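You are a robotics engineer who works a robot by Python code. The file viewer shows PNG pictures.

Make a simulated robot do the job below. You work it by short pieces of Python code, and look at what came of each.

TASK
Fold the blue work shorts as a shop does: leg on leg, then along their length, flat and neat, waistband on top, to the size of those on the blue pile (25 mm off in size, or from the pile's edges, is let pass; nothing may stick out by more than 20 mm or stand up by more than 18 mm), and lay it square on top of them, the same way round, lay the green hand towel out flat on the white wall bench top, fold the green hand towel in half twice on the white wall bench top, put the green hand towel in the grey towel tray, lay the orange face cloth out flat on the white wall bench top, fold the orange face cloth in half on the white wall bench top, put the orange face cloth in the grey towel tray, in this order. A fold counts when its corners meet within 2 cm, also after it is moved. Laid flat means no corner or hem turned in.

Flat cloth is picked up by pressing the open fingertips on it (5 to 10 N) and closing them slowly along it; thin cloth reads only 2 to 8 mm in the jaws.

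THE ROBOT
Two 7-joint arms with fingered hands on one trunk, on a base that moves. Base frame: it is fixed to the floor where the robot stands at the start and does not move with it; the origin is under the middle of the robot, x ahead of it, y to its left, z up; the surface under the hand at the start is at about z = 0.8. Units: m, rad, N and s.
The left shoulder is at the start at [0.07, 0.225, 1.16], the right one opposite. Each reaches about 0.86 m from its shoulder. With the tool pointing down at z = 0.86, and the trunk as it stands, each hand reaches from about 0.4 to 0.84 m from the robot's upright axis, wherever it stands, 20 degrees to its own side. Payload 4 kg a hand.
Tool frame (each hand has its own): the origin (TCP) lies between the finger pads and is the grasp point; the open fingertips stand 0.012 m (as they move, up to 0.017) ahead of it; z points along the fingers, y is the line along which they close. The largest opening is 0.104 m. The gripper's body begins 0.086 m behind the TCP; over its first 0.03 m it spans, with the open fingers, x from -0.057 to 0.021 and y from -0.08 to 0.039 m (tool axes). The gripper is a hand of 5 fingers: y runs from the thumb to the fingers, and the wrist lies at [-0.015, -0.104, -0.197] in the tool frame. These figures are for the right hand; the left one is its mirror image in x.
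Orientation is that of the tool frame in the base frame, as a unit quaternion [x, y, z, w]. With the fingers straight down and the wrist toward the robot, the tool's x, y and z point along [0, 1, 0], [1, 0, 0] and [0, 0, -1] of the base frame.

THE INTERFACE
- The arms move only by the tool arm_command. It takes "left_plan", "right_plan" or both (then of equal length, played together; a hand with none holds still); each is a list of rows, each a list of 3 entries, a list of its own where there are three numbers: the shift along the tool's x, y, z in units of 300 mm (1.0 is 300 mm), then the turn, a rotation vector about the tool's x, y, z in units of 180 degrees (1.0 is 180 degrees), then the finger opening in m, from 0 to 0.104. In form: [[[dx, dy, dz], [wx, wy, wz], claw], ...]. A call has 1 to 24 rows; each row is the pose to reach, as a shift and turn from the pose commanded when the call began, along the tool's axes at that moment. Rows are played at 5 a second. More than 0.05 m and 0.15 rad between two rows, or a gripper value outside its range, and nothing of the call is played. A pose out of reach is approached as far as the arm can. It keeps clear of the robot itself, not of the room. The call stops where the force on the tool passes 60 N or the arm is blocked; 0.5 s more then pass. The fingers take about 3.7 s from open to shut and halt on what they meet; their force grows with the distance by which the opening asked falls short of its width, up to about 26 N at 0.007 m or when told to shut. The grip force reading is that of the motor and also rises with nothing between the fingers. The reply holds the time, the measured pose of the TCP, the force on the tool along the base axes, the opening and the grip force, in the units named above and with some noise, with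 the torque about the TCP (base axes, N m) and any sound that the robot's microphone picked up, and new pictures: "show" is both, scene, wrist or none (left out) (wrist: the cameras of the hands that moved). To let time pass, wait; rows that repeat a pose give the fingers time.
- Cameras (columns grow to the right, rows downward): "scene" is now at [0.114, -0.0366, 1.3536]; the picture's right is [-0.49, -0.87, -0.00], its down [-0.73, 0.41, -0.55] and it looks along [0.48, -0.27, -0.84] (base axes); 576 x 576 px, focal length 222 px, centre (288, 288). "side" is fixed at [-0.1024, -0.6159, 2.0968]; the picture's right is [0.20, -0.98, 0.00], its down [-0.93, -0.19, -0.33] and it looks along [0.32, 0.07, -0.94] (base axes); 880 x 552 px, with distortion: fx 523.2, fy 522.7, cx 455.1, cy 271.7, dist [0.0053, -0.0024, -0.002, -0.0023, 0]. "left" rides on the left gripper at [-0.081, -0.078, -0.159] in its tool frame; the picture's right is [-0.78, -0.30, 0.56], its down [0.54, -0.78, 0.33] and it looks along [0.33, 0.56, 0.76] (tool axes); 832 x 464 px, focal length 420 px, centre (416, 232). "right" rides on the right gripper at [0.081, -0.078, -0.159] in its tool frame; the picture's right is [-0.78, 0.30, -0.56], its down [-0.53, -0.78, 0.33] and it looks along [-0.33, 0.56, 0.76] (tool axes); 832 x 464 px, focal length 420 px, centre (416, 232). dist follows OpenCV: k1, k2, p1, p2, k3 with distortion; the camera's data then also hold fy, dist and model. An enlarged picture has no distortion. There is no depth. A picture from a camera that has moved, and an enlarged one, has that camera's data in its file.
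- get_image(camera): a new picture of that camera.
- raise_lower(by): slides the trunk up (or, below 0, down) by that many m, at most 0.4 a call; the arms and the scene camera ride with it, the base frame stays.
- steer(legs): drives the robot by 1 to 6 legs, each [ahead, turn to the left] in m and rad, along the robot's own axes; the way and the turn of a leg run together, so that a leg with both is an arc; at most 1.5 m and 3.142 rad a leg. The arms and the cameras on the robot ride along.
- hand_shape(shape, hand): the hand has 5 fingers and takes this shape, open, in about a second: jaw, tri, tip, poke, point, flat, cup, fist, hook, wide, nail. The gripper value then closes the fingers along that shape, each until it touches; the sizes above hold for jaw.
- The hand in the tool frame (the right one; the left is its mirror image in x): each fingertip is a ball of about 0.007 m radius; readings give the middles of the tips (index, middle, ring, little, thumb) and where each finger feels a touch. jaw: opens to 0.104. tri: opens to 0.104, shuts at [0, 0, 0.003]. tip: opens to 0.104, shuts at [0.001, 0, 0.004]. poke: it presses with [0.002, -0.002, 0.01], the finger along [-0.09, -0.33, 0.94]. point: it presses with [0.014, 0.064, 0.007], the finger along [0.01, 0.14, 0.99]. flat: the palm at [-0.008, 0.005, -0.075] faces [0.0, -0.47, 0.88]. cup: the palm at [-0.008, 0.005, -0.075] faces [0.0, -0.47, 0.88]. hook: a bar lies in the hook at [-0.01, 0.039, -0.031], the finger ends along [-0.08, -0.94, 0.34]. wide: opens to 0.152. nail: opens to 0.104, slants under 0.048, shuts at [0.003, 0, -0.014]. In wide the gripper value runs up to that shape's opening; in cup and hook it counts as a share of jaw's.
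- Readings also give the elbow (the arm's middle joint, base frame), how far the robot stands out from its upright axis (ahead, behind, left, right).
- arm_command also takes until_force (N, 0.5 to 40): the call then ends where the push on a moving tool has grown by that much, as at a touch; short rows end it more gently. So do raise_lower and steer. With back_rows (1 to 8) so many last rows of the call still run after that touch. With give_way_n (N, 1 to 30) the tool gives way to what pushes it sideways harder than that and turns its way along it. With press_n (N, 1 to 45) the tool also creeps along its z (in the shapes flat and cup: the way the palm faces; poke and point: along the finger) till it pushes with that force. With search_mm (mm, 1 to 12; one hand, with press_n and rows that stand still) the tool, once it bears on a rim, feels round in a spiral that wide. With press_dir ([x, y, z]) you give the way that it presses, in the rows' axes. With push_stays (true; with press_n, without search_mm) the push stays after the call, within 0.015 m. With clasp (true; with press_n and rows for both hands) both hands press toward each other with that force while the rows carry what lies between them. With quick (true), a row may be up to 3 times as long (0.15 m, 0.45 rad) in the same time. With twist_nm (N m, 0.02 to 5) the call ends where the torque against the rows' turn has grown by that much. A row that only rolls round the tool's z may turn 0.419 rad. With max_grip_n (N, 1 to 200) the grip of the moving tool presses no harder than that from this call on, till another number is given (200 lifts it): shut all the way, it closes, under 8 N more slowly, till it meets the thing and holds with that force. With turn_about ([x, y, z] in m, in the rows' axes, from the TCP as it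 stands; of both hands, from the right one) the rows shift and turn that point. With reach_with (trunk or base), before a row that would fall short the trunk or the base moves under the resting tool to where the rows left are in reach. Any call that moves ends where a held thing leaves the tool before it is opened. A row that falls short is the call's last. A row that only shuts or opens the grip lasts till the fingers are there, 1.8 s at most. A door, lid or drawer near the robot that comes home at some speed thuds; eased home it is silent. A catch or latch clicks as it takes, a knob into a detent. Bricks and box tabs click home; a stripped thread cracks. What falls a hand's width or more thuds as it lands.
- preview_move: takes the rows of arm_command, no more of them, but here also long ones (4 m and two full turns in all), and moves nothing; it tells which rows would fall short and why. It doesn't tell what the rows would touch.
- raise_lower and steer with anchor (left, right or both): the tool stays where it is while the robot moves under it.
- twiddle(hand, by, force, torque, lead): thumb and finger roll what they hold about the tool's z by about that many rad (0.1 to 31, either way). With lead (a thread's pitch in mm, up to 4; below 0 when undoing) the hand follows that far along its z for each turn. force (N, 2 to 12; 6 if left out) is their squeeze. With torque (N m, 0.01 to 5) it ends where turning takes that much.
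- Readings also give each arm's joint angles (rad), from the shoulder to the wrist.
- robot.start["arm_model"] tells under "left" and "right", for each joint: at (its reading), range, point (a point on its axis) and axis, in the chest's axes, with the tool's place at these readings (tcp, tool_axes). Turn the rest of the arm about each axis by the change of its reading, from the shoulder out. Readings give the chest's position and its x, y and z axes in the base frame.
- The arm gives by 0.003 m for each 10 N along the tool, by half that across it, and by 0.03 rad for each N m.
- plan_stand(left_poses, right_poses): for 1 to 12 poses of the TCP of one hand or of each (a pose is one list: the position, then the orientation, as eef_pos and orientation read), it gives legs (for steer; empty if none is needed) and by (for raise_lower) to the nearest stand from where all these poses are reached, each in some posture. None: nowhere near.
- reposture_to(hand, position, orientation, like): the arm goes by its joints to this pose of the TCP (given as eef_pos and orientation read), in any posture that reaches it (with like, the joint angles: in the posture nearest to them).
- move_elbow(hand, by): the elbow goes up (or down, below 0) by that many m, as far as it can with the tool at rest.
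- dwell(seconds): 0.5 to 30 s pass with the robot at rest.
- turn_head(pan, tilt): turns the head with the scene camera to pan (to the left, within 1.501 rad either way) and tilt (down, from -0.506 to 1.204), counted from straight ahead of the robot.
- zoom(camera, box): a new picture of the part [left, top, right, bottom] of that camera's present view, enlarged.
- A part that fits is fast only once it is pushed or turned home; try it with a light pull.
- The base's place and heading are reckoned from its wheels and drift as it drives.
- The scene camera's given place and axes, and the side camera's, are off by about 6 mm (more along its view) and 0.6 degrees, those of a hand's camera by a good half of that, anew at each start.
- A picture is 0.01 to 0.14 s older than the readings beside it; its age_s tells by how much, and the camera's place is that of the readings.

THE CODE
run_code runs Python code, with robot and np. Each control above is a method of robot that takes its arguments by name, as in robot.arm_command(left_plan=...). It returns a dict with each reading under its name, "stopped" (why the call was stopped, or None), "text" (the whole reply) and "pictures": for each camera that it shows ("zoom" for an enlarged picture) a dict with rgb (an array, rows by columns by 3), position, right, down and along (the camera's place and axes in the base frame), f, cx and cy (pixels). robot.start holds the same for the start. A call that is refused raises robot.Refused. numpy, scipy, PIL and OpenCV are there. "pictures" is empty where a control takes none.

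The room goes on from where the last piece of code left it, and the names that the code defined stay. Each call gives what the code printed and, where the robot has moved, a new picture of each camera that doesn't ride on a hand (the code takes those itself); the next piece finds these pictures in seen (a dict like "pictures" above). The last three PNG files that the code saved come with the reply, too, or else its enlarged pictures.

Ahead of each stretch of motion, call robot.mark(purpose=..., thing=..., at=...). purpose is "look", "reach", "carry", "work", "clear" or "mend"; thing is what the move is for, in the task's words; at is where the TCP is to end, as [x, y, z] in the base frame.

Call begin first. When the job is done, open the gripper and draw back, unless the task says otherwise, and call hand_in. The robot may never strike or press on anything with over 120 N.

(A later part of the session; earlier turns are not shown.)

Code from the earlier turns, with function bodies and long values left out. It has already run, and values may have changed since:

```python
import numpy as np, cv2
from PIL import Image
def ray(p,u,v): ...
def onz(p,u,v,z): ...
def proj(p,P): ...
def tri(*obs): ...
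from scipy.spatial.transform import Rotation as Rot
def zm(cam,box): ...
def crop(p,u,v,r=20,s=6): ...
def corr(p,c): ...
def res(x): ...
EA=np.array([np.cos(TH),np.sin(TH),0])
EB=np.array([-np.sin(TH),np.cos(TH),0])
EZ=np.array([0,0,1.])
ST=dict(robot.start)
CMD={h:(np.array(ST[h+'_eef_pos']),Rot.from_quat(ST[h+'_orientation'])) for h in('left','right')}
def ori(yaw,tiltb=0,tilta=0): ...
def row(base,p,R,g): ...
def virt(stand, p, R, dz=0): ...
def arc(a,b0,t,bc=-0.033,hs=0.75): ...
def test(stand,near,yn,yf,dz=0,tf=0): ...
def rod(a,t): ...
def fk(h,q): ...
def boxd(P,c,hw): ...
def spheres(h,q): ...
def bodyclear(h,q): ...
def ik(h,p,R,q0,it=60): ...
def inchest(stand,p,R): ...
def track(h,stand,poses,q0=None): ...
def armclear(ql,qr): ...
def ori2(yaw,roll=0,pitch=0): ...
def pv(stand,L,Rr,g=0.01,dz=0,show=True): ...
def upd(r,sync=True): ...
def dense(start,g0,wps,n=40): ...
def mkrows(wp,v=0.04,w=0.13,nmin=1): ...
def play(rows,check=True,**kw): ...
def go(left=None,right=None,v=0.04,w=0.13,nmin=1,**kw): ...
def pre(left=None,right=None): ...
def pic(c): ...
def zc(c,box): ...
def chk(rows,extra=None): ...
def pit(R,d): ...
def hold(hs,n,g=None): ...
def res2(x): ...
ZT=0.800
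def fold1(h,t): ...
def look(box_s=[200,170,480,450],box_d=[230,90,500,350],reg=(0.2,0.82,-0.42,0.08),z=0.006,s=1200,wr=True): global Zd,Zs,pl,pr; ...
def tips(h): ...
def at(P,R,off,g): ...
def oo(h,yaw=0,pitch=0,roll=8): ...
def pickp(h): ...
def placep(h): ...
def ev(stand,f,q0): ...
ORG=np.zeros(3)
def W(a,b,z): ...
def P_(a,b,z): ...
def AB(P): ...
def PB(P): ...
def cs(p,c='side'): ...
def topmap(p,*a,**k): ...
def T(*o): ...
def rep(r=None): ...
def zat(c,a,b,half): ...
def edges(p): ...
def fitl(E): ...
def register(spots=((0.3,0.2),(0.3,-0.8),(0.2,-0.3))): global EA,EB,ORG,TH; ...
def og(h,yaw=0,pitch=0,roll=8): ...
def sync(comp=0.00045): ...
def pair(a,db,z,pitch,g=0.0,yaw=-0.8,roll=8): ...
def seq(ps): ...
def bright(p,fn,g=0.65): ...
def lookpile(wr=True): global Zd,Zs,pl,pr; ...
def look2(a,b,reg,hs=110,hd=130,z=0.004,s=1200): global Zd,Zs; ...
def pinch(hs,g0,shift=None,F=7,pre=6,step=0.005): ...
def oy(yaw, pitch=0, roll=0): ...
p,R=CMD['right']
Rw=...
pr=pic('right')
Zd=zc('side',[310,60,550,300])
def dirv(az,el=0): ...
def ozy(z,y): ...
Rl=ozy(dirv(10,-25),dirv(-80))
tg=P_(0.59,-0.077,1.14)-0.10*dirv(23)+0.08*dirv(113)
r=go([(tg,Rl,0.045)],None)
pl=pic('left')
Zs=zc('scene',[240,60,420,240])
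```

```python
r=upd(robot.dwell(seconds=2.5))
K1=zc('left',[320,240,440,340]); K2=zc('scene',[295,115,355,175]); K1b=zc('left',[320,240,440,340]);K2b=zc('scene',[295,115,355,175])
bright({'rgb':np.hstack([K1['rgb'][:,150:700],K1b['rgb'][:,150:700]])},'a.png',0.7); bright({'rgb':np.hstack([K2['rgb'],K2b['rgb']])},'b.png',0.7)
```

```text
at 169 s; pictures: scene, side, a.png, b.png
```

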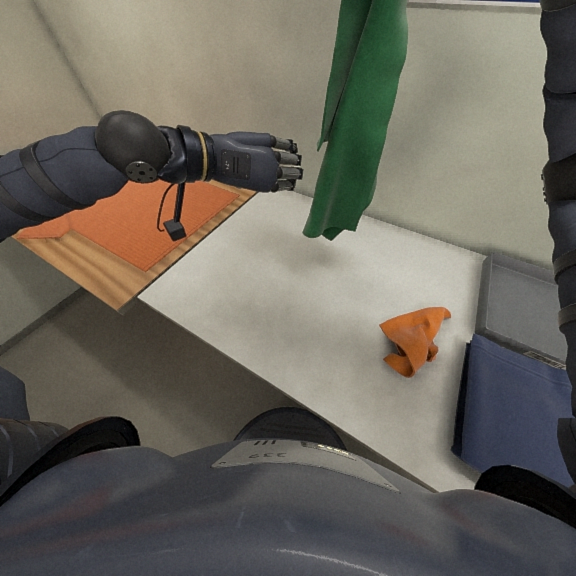

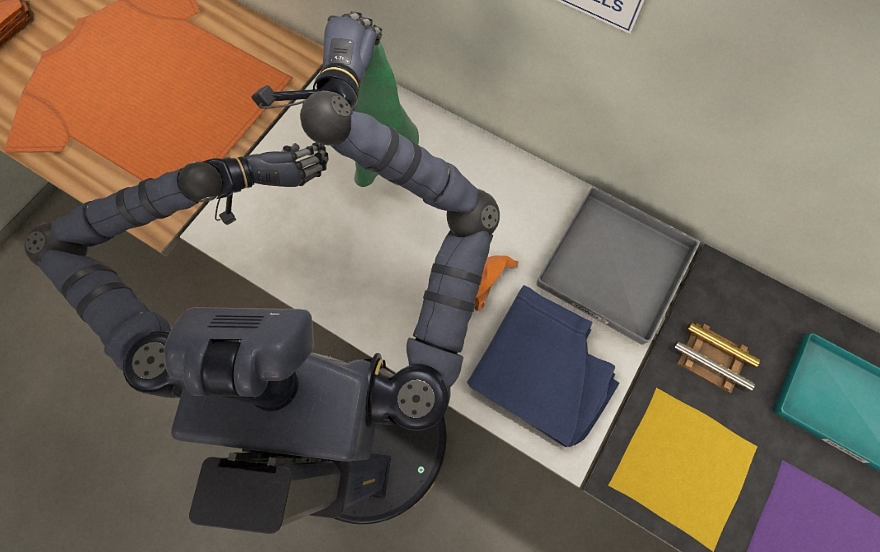

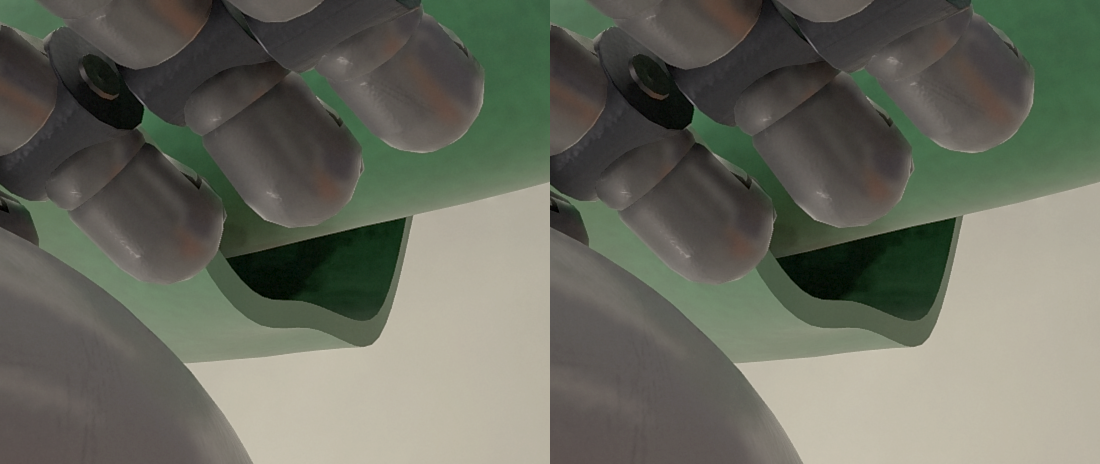

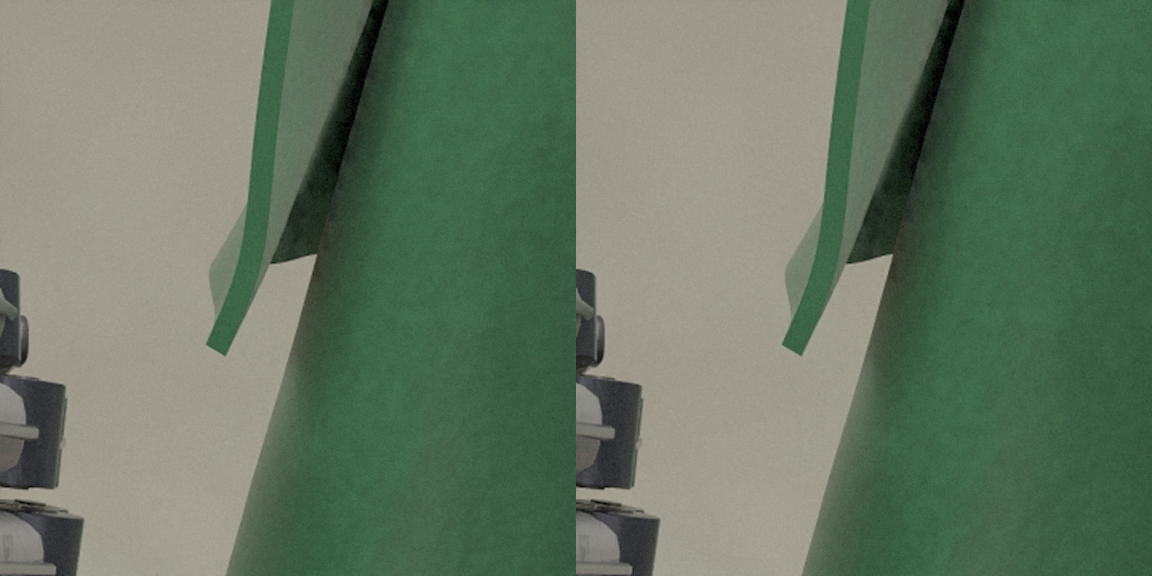

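```python
im=np.clip((K1['rgb']/255.)**0.7*255,0,255).astype(np.uint8).copy()
o,d=ray(K2,216,350)
for t in np.arange(0.45,0.68,0.01):
    X=o+d*t; u,v=proj(K1,X); cv2.circle(im,(int(u),int(v)),3,(255,0,0),-1); cv2.putText(im,'%.2f'%t,(int(u)+4,int(v)),0,0.4,(255,255,0),1)
Image.fromarray(im).save('a.png')
for t in(0.52,0.54,0.56,0.58): print(t,PB(o+d*t).round(4))
T((K2,210,277),(K1,520,342))
```

```text
0.52 [ 0.5583 -0.0826  1.1529]
0.54 [ 0.5752 -0.0753  1.145 ]
0.56 [ 0.592  -0.068   1.1372]
0.58 [ 0.6089 -0.0607  1.1293]
[ 0.5781 -0.0714  1.1567] [0.0007 0.0007]
at 169 s; pictures: a.png
```

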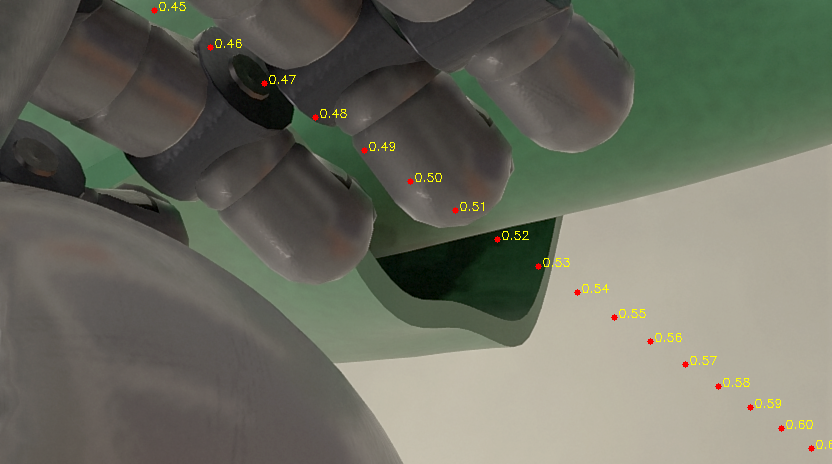

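```python
CN=P_(0.521,-0.099,1.171)
sync()
for az,el in((10,0),(0,0),(10,-20),(-10,-10),(20,10)):
    Rg=ozy(dirv(az,el),dirv(az+90))
    G=CN+0.016*dirv(25)+0.016*EZ
    wp=[(G-0.11*dirv(25)+0.05*dirv(115)-0.02*EZ,ozy(dirv(az,el-10),EZ),0.04),(G-0.07*dirv(25)+0.005*dirv(115),Rg,0.04),(G,Rg,0.04)]
    rows=mkrows({'left':wp},0.1,0.3); print(az,el,len(rows['left']),chk(rows))
```

```text
10 0 12 left hand would fall short: row 4, 5, 6 (row 4: joint 4 at its end (1 is at the shoulder); short by 0.008 m and 0.14 rad; another posture of the arm reaches the last pose; with reach_with the robot looks for a place from which the rows are in reach)
0 0 12 left hand would fall short: row 5, 6 (row 5: joint 4 at its end (1 is at the shoulder); short by 0.008 m and 0.209 rad; another posture of the arm reaches the last pose; with reach_with the robot looks for a place from which the rows are in reach)
10 -20 12 left hand would fall short: row 4, 5, 6, 7, 8, 9, 11 (row 4: joint 4 at its end (1 is at the shoulder); short by 0.012 m and 0.244 rad; another posture of the arm reaches the last pose; with reach_with the robot looks for a place from which the rows are in rea
-10 -10 11 left hand would fall short: row 5, 6, 7, 8 (row 5: joint 4 at its end (1 is at the shoulder); short by 0.006 m and 0.122 rad; another posture of the arm reaches the last pose; with reach_with the robot looks for a place from which the rows are in reach)
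20 10 12 every row is in reach
at 169 s; pictures: scene, side
```

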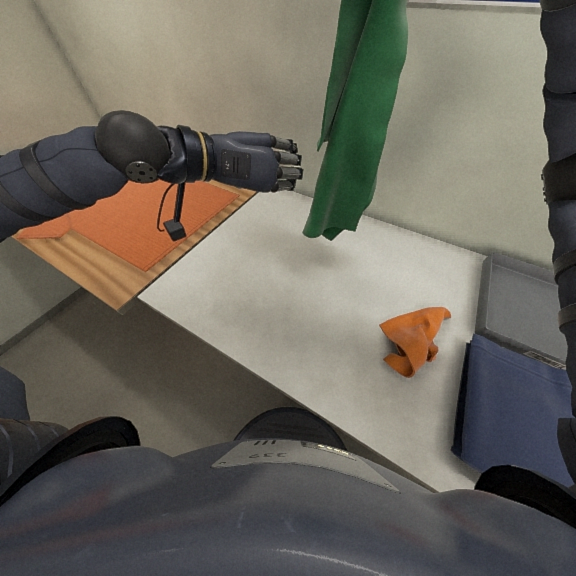

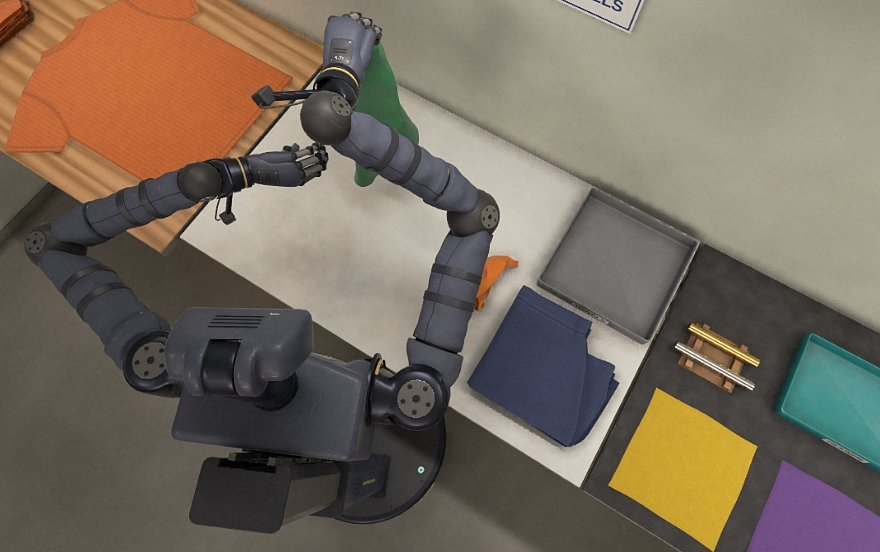

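```python
az,el=20,10
Rg=ozy(dirv(az,el),dirv(az+90))
G=CN+0.015*dirv(25)+0.019*EZ
wp=[(G-0.10*dirv(25)+0.05*dirv(115)-0.02*EZ,ozy(dirv(az,el-10),EZ),0.04),(G-0.05*dirv(25)+0.004*dirv(115),Rg,0.036)]
rows=mkrows({'left':wp},0.045,0.145)
def FL(f,l,z,hd=24.6,o=(0.009,-0.336)): return P_(o[0],o[1],z)+f*dirv(hd)+l*dirv(hd+90)
exs=[(G,Rg,0.03),(FL(0.58,0.08,1.26),ozy(dirv(15,-15),dirv(80,45)),0),(FL(0.58,0.13,1.36),oy(25,45,-15),0)]
print(len(rows['left']),chk({'left':rows['left'][1::2]},{'left':exs}))
r=play(rows); rep(r); print(PB(ST['left_elbow']))
pl=pic('left'); bright(pl,'a.png',0.85); Zs=zc('scene',[260,90,400,230]); bright(Zs,'b.png',0.85)
```

```text
23 left hand would fall short: row 13, 14 (row 13: joint 5, 7 at its end (1 is at the shoulder); short by 0.022 m and 1.222 rad; another posture of the arm reaches the last pose; with reach_with the robot looks for a place from which the rows are in reach)
left [ 0.4876 -0.1102  1.1905] F [-3.9  3.3  1.8] open 0.0357 gf 0.0 q [ 0.84 -0.13 -1.05  1.91 -1.18 -1.92  2.41]
right [ 0.5846 -0.1287  1.3832] F [-1.2 -2.2 -0.5] open 0.008 gf 25.8 q [ 1.79  0.22 -0.81  1.57  0.49 -1.73  0.8 ]
t 175.6 stopped None chest [ 0.01  -0.336  1.162] hd 24.6
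[ 0.23062809 -0.05490824  0.953     ]
at 176 s; pictures: scene, side, a.png, b.png
```

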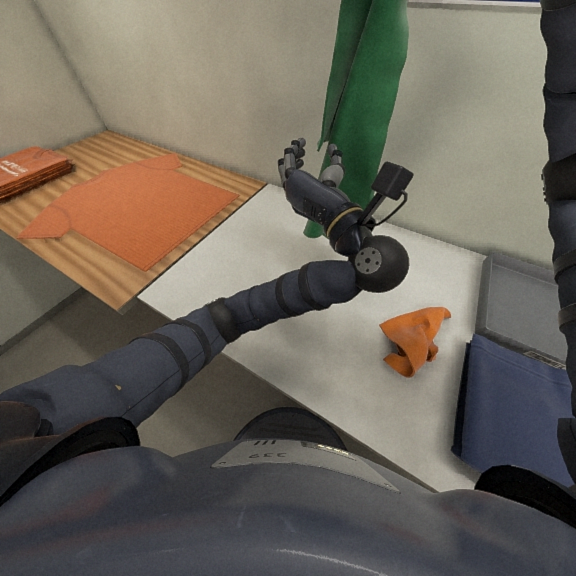

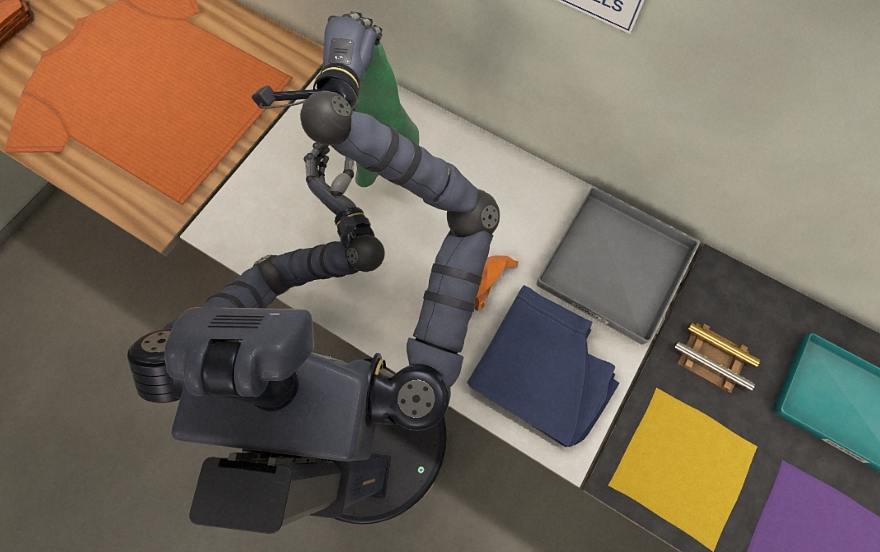

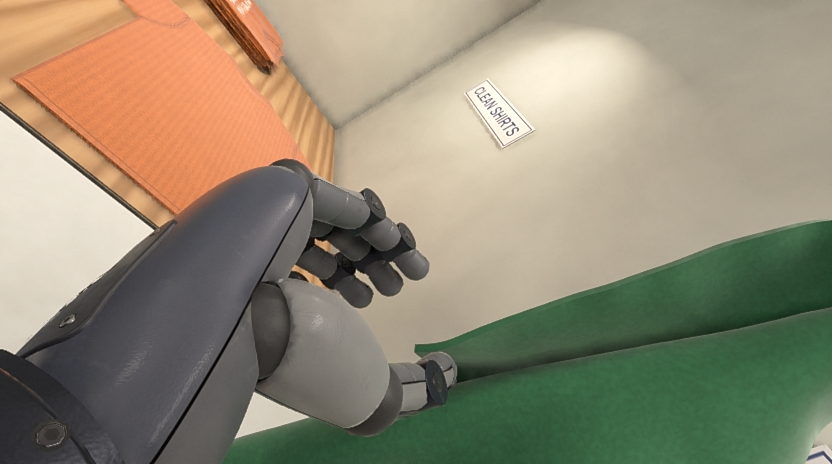

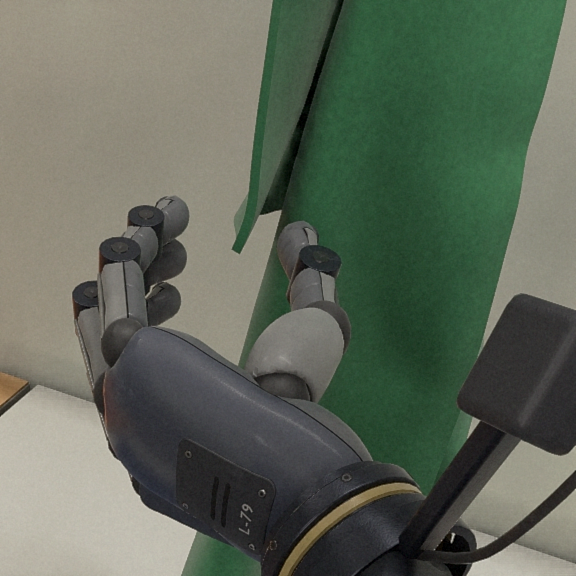

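```python
cn=T((pl,416,348),(Zs,236,251)); CN=P_(*cn)
print(np.array([PB(t) for t in tips('left')]).round(4))
e1=T((pl,478,328),(Zs,254,190))
sync()
G=CN+0.015*dirv(25)+0.019*EZ
for mids in ([(FL(0.60,0.06,1.22),ozy(dirv(20,5),dirv(110,45))),(FL(0.60,0.10,1.27),ozy(dirv(20,-5),EZ))],
             [(FL(0.60,0.06,1.22),ozy(dirv(20,-10),dirv(110,30))),(FL(0.60,0.10,1.27),ozy(dirv(15,-30),dirv(70,50)))]):
    wp=[(G,Rg,0.03)]+[(*m,0) for m in mids]+[(FL(0.60,0.11,1.35),oy(25,45,-10),0)]
    rows=mkrows({'left':wp},0.045,0.14); print(len(rows['left']),chk(rows))
```

```text
[ 0.5252 -0.0971  1.1696] [0.0007 0.0007]
[[ 0.482  -0.0859  1.1974]
 [ 0.4849 -0.0855  1.18  ]
 [ 0.4837 -0.084   1.1635]
 [ 0.4729 -0.086   1.1467]
 [ 0.4999 -0.1335  1.1913]]
[ 0.5096 -0.1119  1.2052] [0.0052 0.0052]
18 every row is in reach
14 every row is in reach
at 176 s; pictures: scene, side
```

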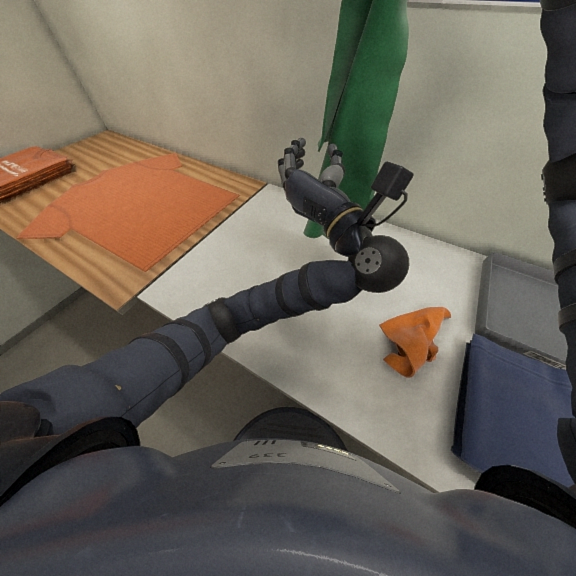

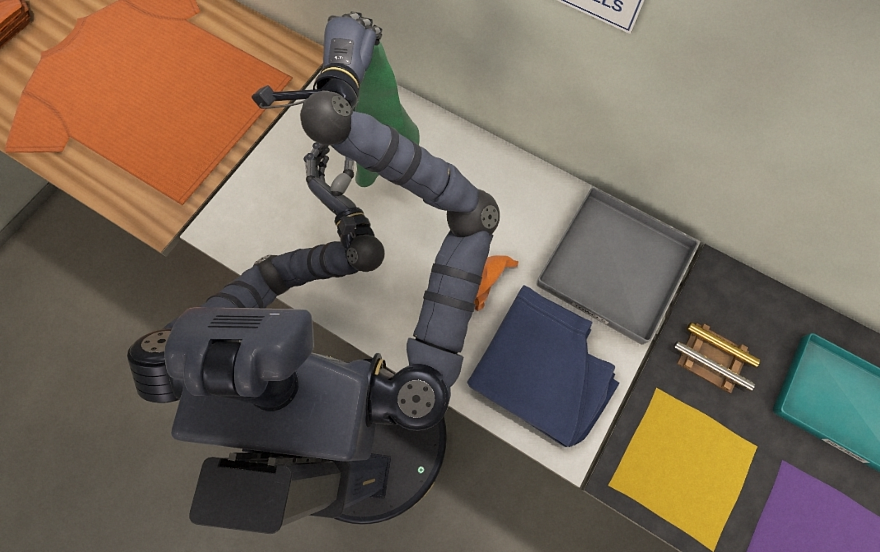

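```python
G=CN+0.017*dirv(25)+0.019*EZ+0.001*dirv(115)
p0=CMD['left'][0]
rows={'left':[(p0+(G-p0)*s,Rg,g) for s,g in((0.2,0.033),(0.42,0.03),(0.64,0.028),(0.83,0.028),(0.95,0.028),(1,0.028))]}
r=play(rows)
pl=pic('left'); bright(pl,'a.png',0.85); Zs=zc('scene',[280,100,380,200]); bright(Zs,'b.png',0.85)
```

```text
at 178 s; pictures: scene, side, a.png, b.png
```

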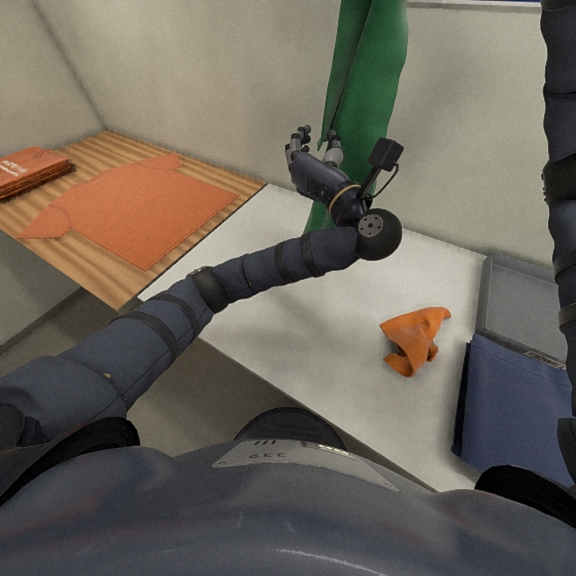

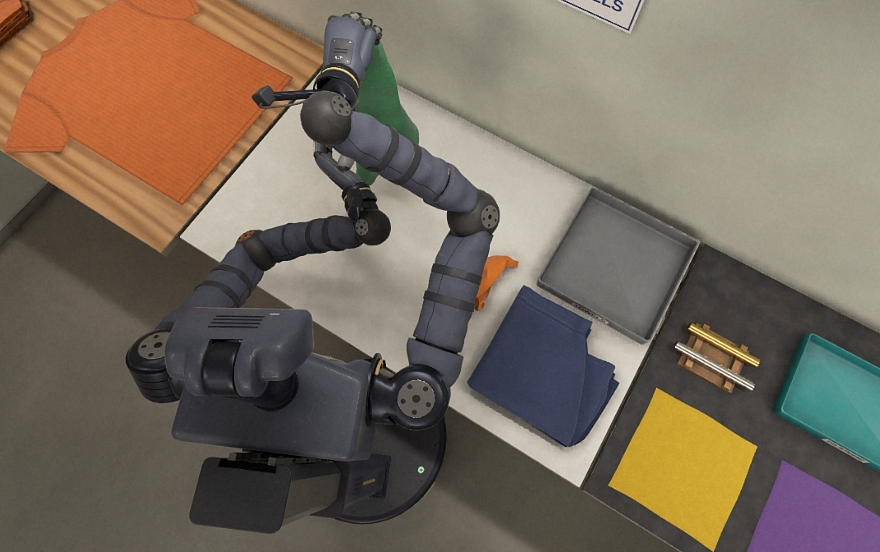

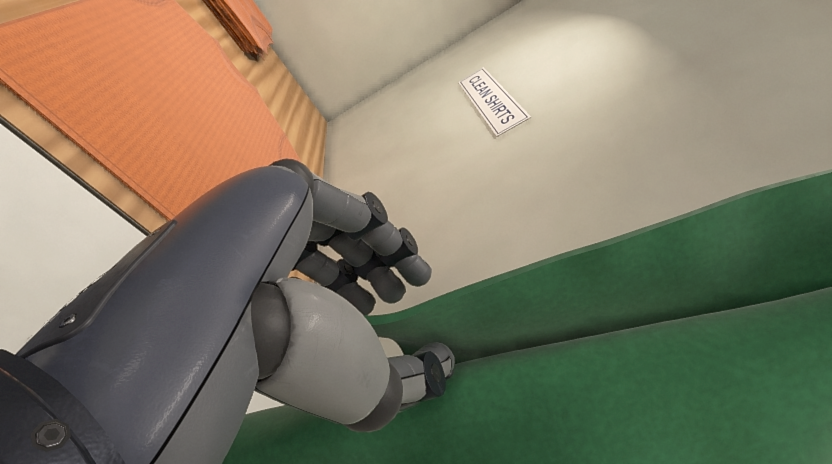

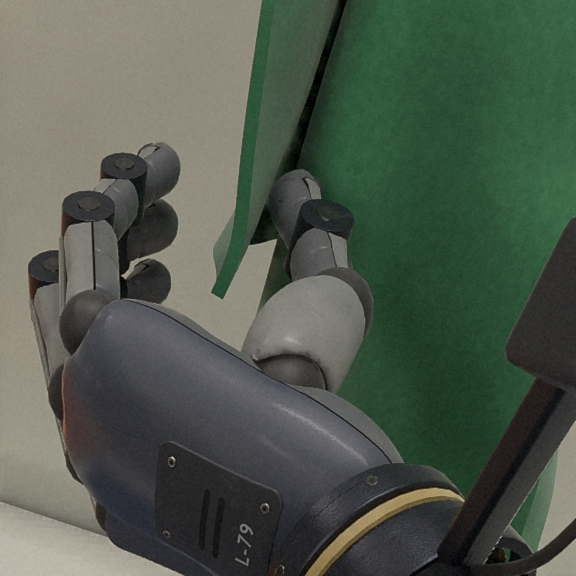

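```python
r=play({'left':[(G,Rg,g) for g in(0.02,0.012,0.004,0,0)]}); rep(r)
if r['left_gripper_force']>10:
    sync(); pR,RR_=CMD['right']
    Lw=[(FL(0.585,0.055,1.225),ozy(dirv(20,-10),dirv(110,30)),0),(FL(0.58,0.085,1.285),ozy(dirv(15,-30),dirv(70,50)),0),(FL(0.575,0.085,1.36),oy(30,42,-12),0)]
    Rw=[(FL(0.60,-0.068,1.378),oy(15,36),0),(FL(0.59,-0.095,1.37),oy(3,32),0),(FL(0.575,-0.12,1.36),oy(-8,28),0)]
    rows=mkrows({'left':Lw,'right':Rw},0.03,0.11)
    print([round(float(np.linalg.norm(a[0]-b[0])),3) for a,b in zip(rows['left'],rows['right'])]); print(chk(rows))
```

```text
left [ 0.5401 -0.0896  1.1899] F [-4.   3.6  3.2] open 0.0057 gf 26.5 q [ 1.03 -0.05 -1.12  1.74 -0.92 -1.96  2.64]
right [ 0.5847 -0.1288  1.3831] F [-1.8 -1.   0.5] open 0.008 gf 26.4 q [ 1.79  0.22 -0.81  1.57  0.49 -1.73  0.8 ]
t 180.8 stopped None chest [ 0.01  -0.336  1.162] hd 24.6
[0.202, 0.201, 0.199, 0.198, 0.197, 0.197, 0.197, 0.197, 0.198, 0.199, 0.2, 0.199, 0.198, 0.198, 0.201, 0.205]
every row is in reach
at 181 s; pictures: scene, side
```

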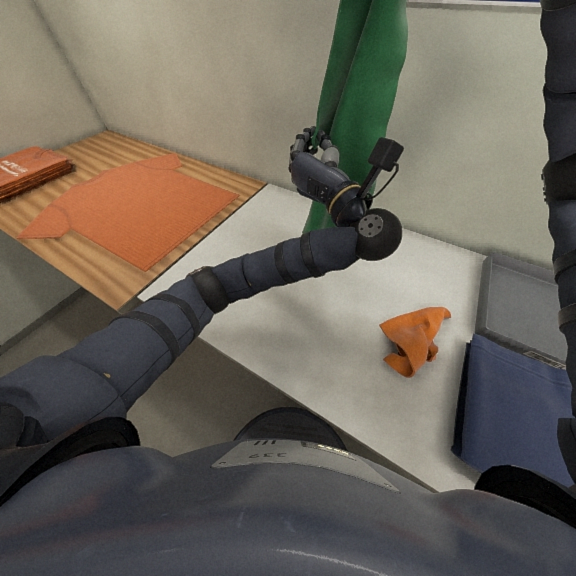

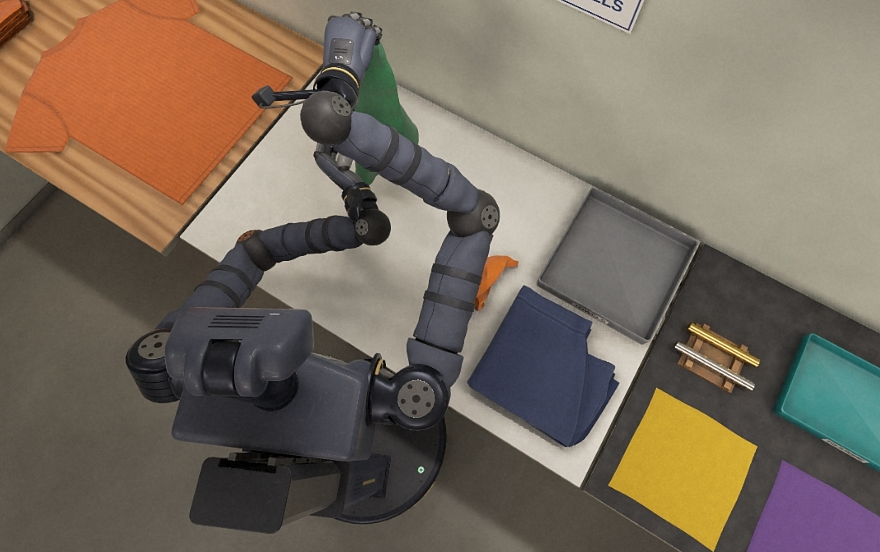

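```python
def handsph(h,p,R):
    s=1 if h=='right' else -1
    L=[([-0.015*s,-0.104,-0.197],0.047),([-0.015*s,-0.137,-0.241],0.05),([-0.016*s,-0.06,-0.145],0.038),([-0.016*s,-0.02,-0.095],0.045),([-0.016*s,0.01,-0.04],0.04),([0.083*s,-0.085,-0.168],0.028),([0.04*s,-0.095,-0.18],0.015)]
    return np.array([p+R.apply(v) for v,_ in L]),np.array([r for _,r in L])
def hclear(rows):
    o=[]
    for a,b in zip(rows['left'],rows['right']):
        A,ra=handsph('left',*a[:2]);B,rb=handsph('right',*b[:2]); o.append((np.linalg.norm(A[:,None]-B[None],axis=-1)-ra[:,None]-rb[None]).min())
    return np.round(o,3)
print(hclear(rows))
Lw=[(FL(0.585,0.055,1.225),ozy(dirv(20,-10),dirv(110,30)),0),(FL(0.58,0.085,1.285),ozy(dirv(12,-30),dirv(65,50)),0),(FL(0.575,0.087,1.36),oy(25,38,-20),0)]
Rw=[(FL(0.60,-0.068,1.378),oy(20,37,4),0),(FL(0.59,-0.095,1.37),oy(14,33,9),0),(FL(0.575,-0.118,1.36),oy(8,30,14),0)]
rows=mkrows({'left':Lw,'right':Rw},0.03,0.11); print(hclear(rows),chk(rows))
if hclear(rows).min()>0.015:
    robot.mark(purpose='work',thing='green hand towel',at=Lw[-1][0].tolist())
    r=play(rows); rep(r)
    pl=pic('left'); pr=pic('right'); bright({'rgb':np.vstack([pl['rgb'],pr['rgb']])},'a.png',0.9)
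    Zs=zc('scene',[150,0,450,300]); bright(Zs,'b.png',0.85)
```

```text
[ 0.148  0.142  0.135  0.129  0.123  0.117  0.11   0.102  0.094  0.085
  0.075  0.063  0.046  0.029  0.013 -0.001]
[0.147 0.141 0.134 0.128 0.122 0.116 0.113 0.11  0.107 0.1   0.092 0.083
 0.07  0.057 0.049 0.046 0.05 ] every row is in reach
left [ 0.4955 -0.018   1.3621] F [-0.2  1.4 -0.3] open 0.003 gf 25.9 q [ 1.57  0.37 -0.54  1.84  0.67 -1.67  0.87]
right [ 0.5807 -0.2035  1.3599] F [-1.   0.5 -0.1] open 0.008 gf 26.2 q [ 1.76  0.36 -0.73  1.72  0.6  -1.94  1.03]
t 185.1 stopped None chest [ 0.009 -0.336  1.162] hd 24.6
at 186 s; pictures: scene, side, a.png, b.png
```

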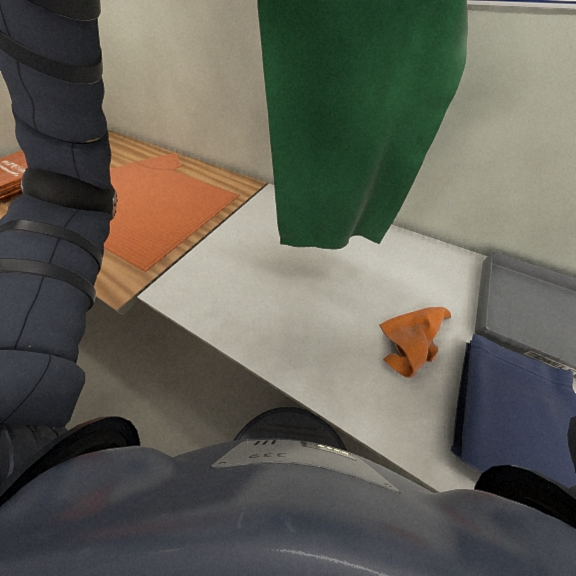

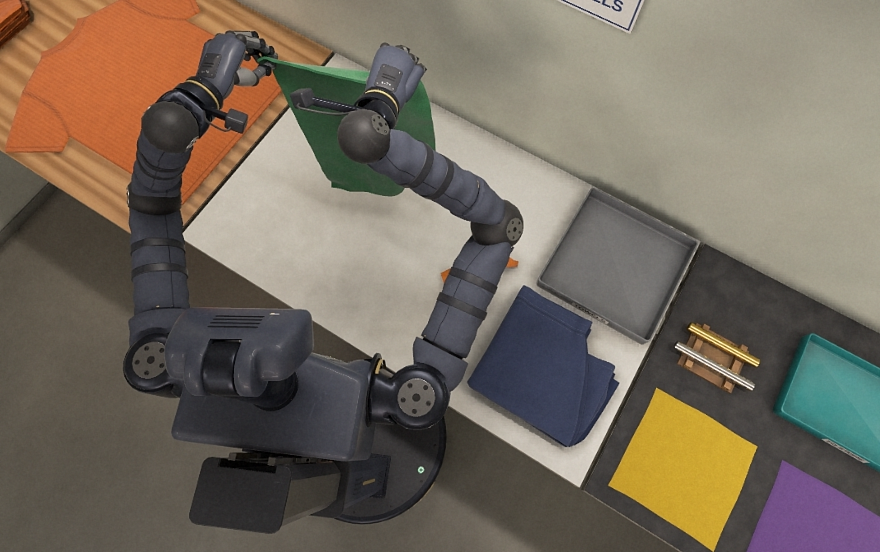

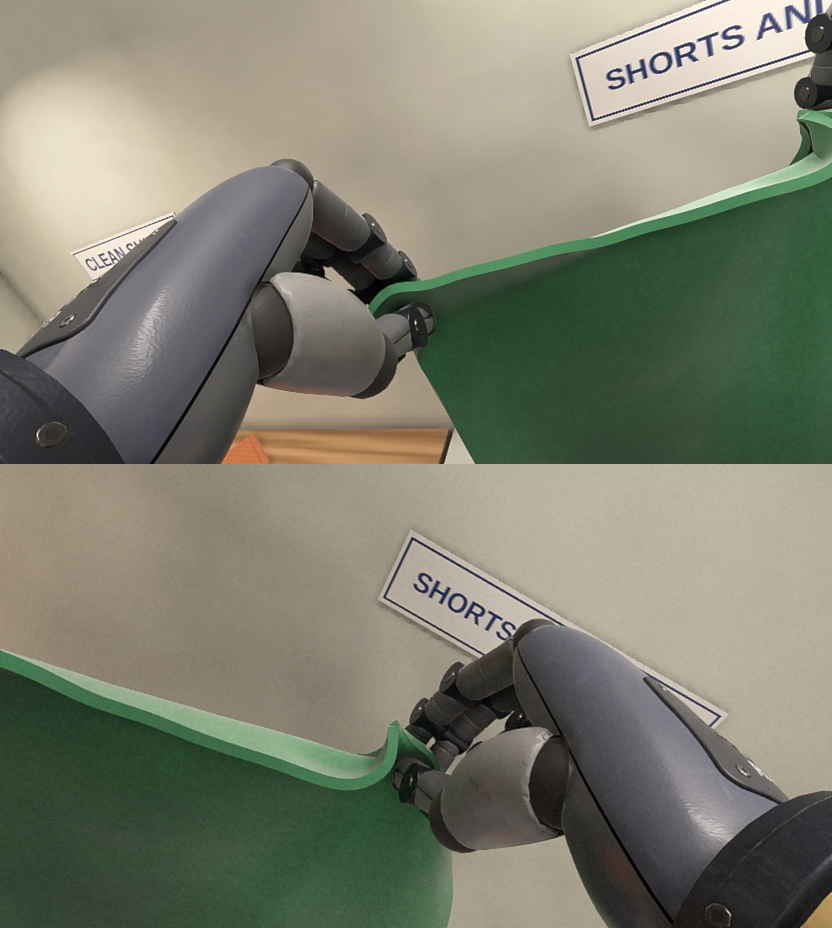

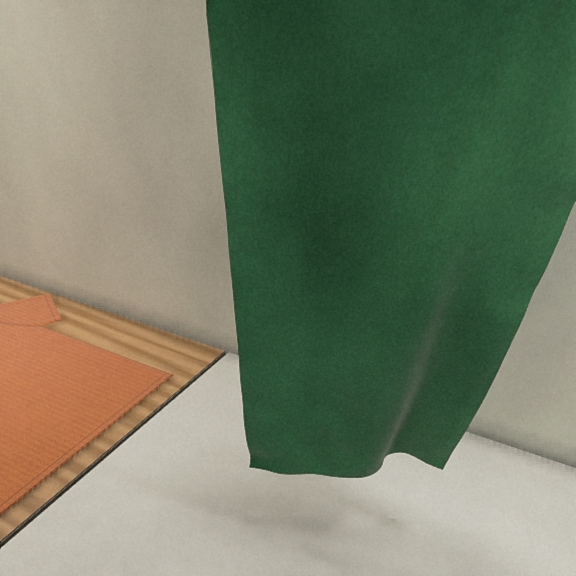

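```python
def toFL(P,hd=24.6,o=(0.009,-0.336)):
    d=np.asarray(P)-P_(o[0],o[1],0); return np.array([d@dirv(hd),d@dirv(hd+90),d[2]])
Sx=pic('scene');Sd=pic('side')
X,e=tri((Sx,280,244),(Sd,331,187)); print(toFL(X),e,toFL(onz(Sx,381,244,X[2])),toFL(onz(Sx,330,248,X[2])))
sync()
def tp(f,lc,z,pitch,g=0):
    return {'left':(FL(f,lc+0.1025,z),oy(25,pitch+6,-20),g),'right':(FL(f,lc-0.1025,z),oy(8,pitch,14),g)}
for p0 in(45,60):
    ps=[tp(0.45,0.0,1.35,p0-5),tp(0.33,0.02,1.32,p0),tp(0.33,0.02,1.27,p0),tp(0.42,0.02,1.2,p0-10),tp(0.6,0.02,1.04,30),tp(0.76,0.02,0.88,22),tp(0.80,0.02,0.835,20)]
    rows=mkrows(seq(ps),0.06,0.2); print(p0,len(rows['left']),chk(rows))
```

```text
[0.56818598 0.07971282 0.93232735] [np.float64(0.0009935309029760623), np.float64(0.0009935309029759844)] [ 0.59496524 -0.19397135  0.93232735] [ 0.56579898 -0.05622059  0.93232735]
45 16 left hand would fall short: row 4, 5, 6, 7, 8, 9, 10, 11, 12 (row 4: joint 4 at its end (1 is at the shoulder); short by 0.031 m and 0.017 rad; another posture of the arm reaches the last pose; with reach_with the robot looks for a place from which the rows ar
right hand would fall short: row 4, 5, 6, 7 (row 4: the arm would meet the robot's body; short by 0.047 m and 0.035 rad; another posture of the arm reaches the last pose; with reach_with the robot looks for a place from which the rows are in reach)
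60 16 left hand would fall short: row 3, 4, 5, 6, 7, 8, 9, 10, 11 (row 3: joint 4 at its end (1 is at the shoulder); short by 0.026 m and 0.035 rad; another posture of the arm reaches the last pose; with reach_with the robot looks for a place from which the rows are
right hand would fall short: row 4, 5, 6, 7, 8, 9 (row 4: the arm would meet the robot's body; short by 0.045 m and 0.035 rad; another posture of the arm reaches the last pose; with reach_with the robot looks for a place from which the rows are in reach)
at 189 s; pictures: scene, side
```

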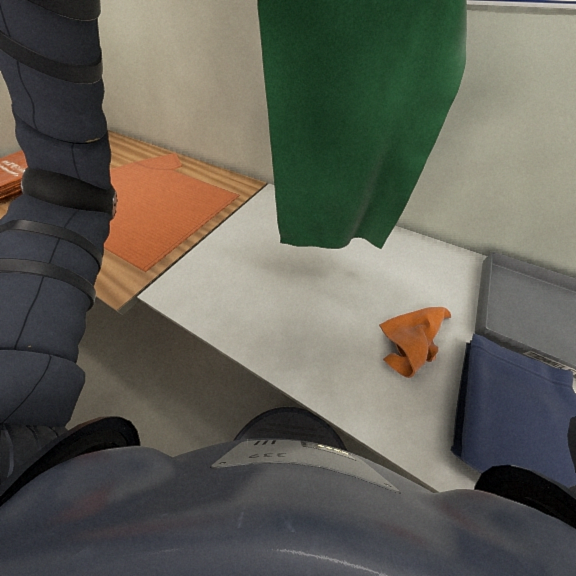

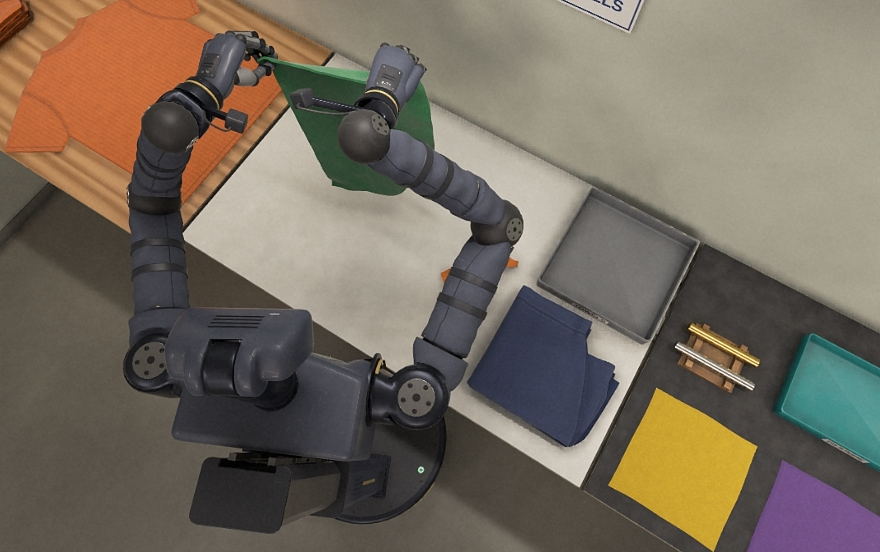

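```python
for f0,p0 in((0.38,10),(0.38,20),(0.40,15),(0.40,28),(0.42,25)):
    ps=[tp(0.48,0.02,1.31,(p0+30)/2),tp(f0,0.05,1.25,p0),tp(f0+0.01,0.05,1.215,p0),tp(f0+0.09,0.05,1.15,p0),tp(0.63,0.05,1.03,20),tp(0.78,0.05,0.88,22),tp(0.82,0.05,0.835,22)]
    rows=mkrows(seq(ps),0.06,0.2); print(f0,p0,len(rows['left']),hclear(rows).min(),chk(rows))
```

```text
0.38 10 15 0.051 every row is in reach
0.38 20 15 0.049 left hand would fall short: row 5, 6 (row 5: joint 4 at its end (1 is at the shoulder); short by 0.027 m and 0.0 rad; another posture of the arm reaches the last pose; with reach_with the robot looks for a place from which the rows are in reach)
0.4 15 14 0.05 every row is in reach
0.4 28 14 0.048 left hand would fall short: row 4, 5, 6 (row 4: joint 4 at its end (1 is at the shoulder); short by 0.02 m and 0.0 rad; another posture of the arm reaches the last pose; with reach_with the robot looks for a place from which the rows are in reach)
0.42 25 14 0.049 every row is in reach
at 190 s; pictures: scene, side
```

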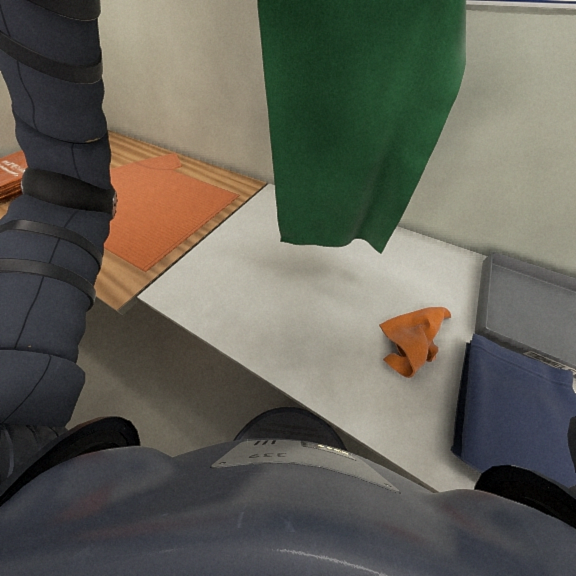

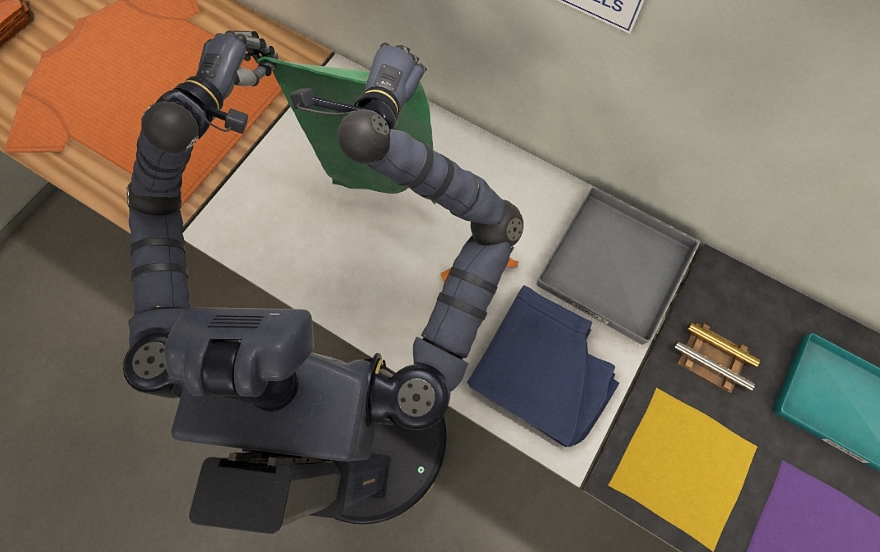

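```python
sync()
ps=[tp(0.48,0.02,1.325,20),tp(0.385,0.045,1.275,10),tp(0.376,0.05,1.248,9)]
rows1=mkrows(seq(ps),0.028,0.1)
ps2=[tp(f,0.05,z,p) for f,z,p in((0.379,1.237,9),(0.389,1.225,9),(0.404,1.212,9),(0.424,1.196,10),(0.448,1.177,11),(0.474,1.155,12),(0.501,1.132,13),(0.529,1.108,14),(0.557,1.084,15),(0.585,1.059,16),(0.613,1.034,17),(0.641,1.008,18),(0.668,0.982,19),(0.695,0.956,20),(0.721,0.931,21),(0.746,0.906,22),(0.769,0.882,22),(0.789,0.861,22),(0.805,0.844,22),(0.817,0.833,22),(0.824,0.827,22))]
robot.mark(purpose='work',thing='green hand towel',at=ps2[-1]['right'][0].tolist())
r=play(rows1); rep(r)
r=play(seq(ps2)); rep(r)
def mapFL(p,f0,f1,l0,l1,z,s=1200,hd=24.6,o=(0.009,-0.336)):
    global EA,EB,ORG
    sv=(EA,EB,ORG); a,b,O=dirv(hd),dirv(hd+90),P_(o[0],o[1],0)
    EA,EB,ORG=a,b,O
    try: return topmap(p,f0,f1,l0,l1,z,s)
    finally: EA,EB,ORG=sv
def look3(reg=(0.3,0.92,-0.24,0.26),z=0.004,s=1200,hs=130,hd=140,wr=True):
    global Zs,Zd,pl,pr
    c=PB(FL((reg[0]+reg[1])/2,(reg[2]+reg[3])/2,0))
    Zs=zat('scene',c[0],c[1],hs); Zd=zat('side',c[0],c[1],hd)
    Image.fromarray(np.hstack([mapFL(p,*reg,ZT+z,s) for p in(Zd,Zs)])).save('b.png')
    if wr: pl=pic('left'); pr=pic('right'); bright({'rgb':np.vstack([pl['rgb'],pr['rgb']])},'a.png',0.9)
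look3()
```

```text
left [ 0.2875 -0.0393  1.2469] F [0.  1.6 0.3] open 0.003 gf 25.8 q [ 1.84  1.   -0.76  2.37  1.57 -1.7   1.45]
right [ 0.3718 -0.2279  1.2479] F [-0.5 -0.2 -0.4] open 0.008 gf 26.2 q [ 2.39  0.55 -1.37  2.17  1.67 -1.76  1.97]
t 192.6 stopped None chest [ 0.009 -0.335  1.162] hd 24.6
left [0.6971 0.1463 0.8275] F [-1.1  1.3  0.1] open 0.003 gf 25.6 q [ 1.19  0.32 -1.53  0.63  0.74 -0.06  1.02]
right [ 0.7803 -0.0414  0.8276] F [-1.9  0.8  0.1] open 0.008 gf 26.4 q [ 1.34 -0.03 -1.98  0.5   0.58 -0.55  1.76]
t 198.0 stopped None chest [ 0.009 -0.336  1.163] hd 24.6
at 198 s; pictures: scene, side, b.png, a.png
```

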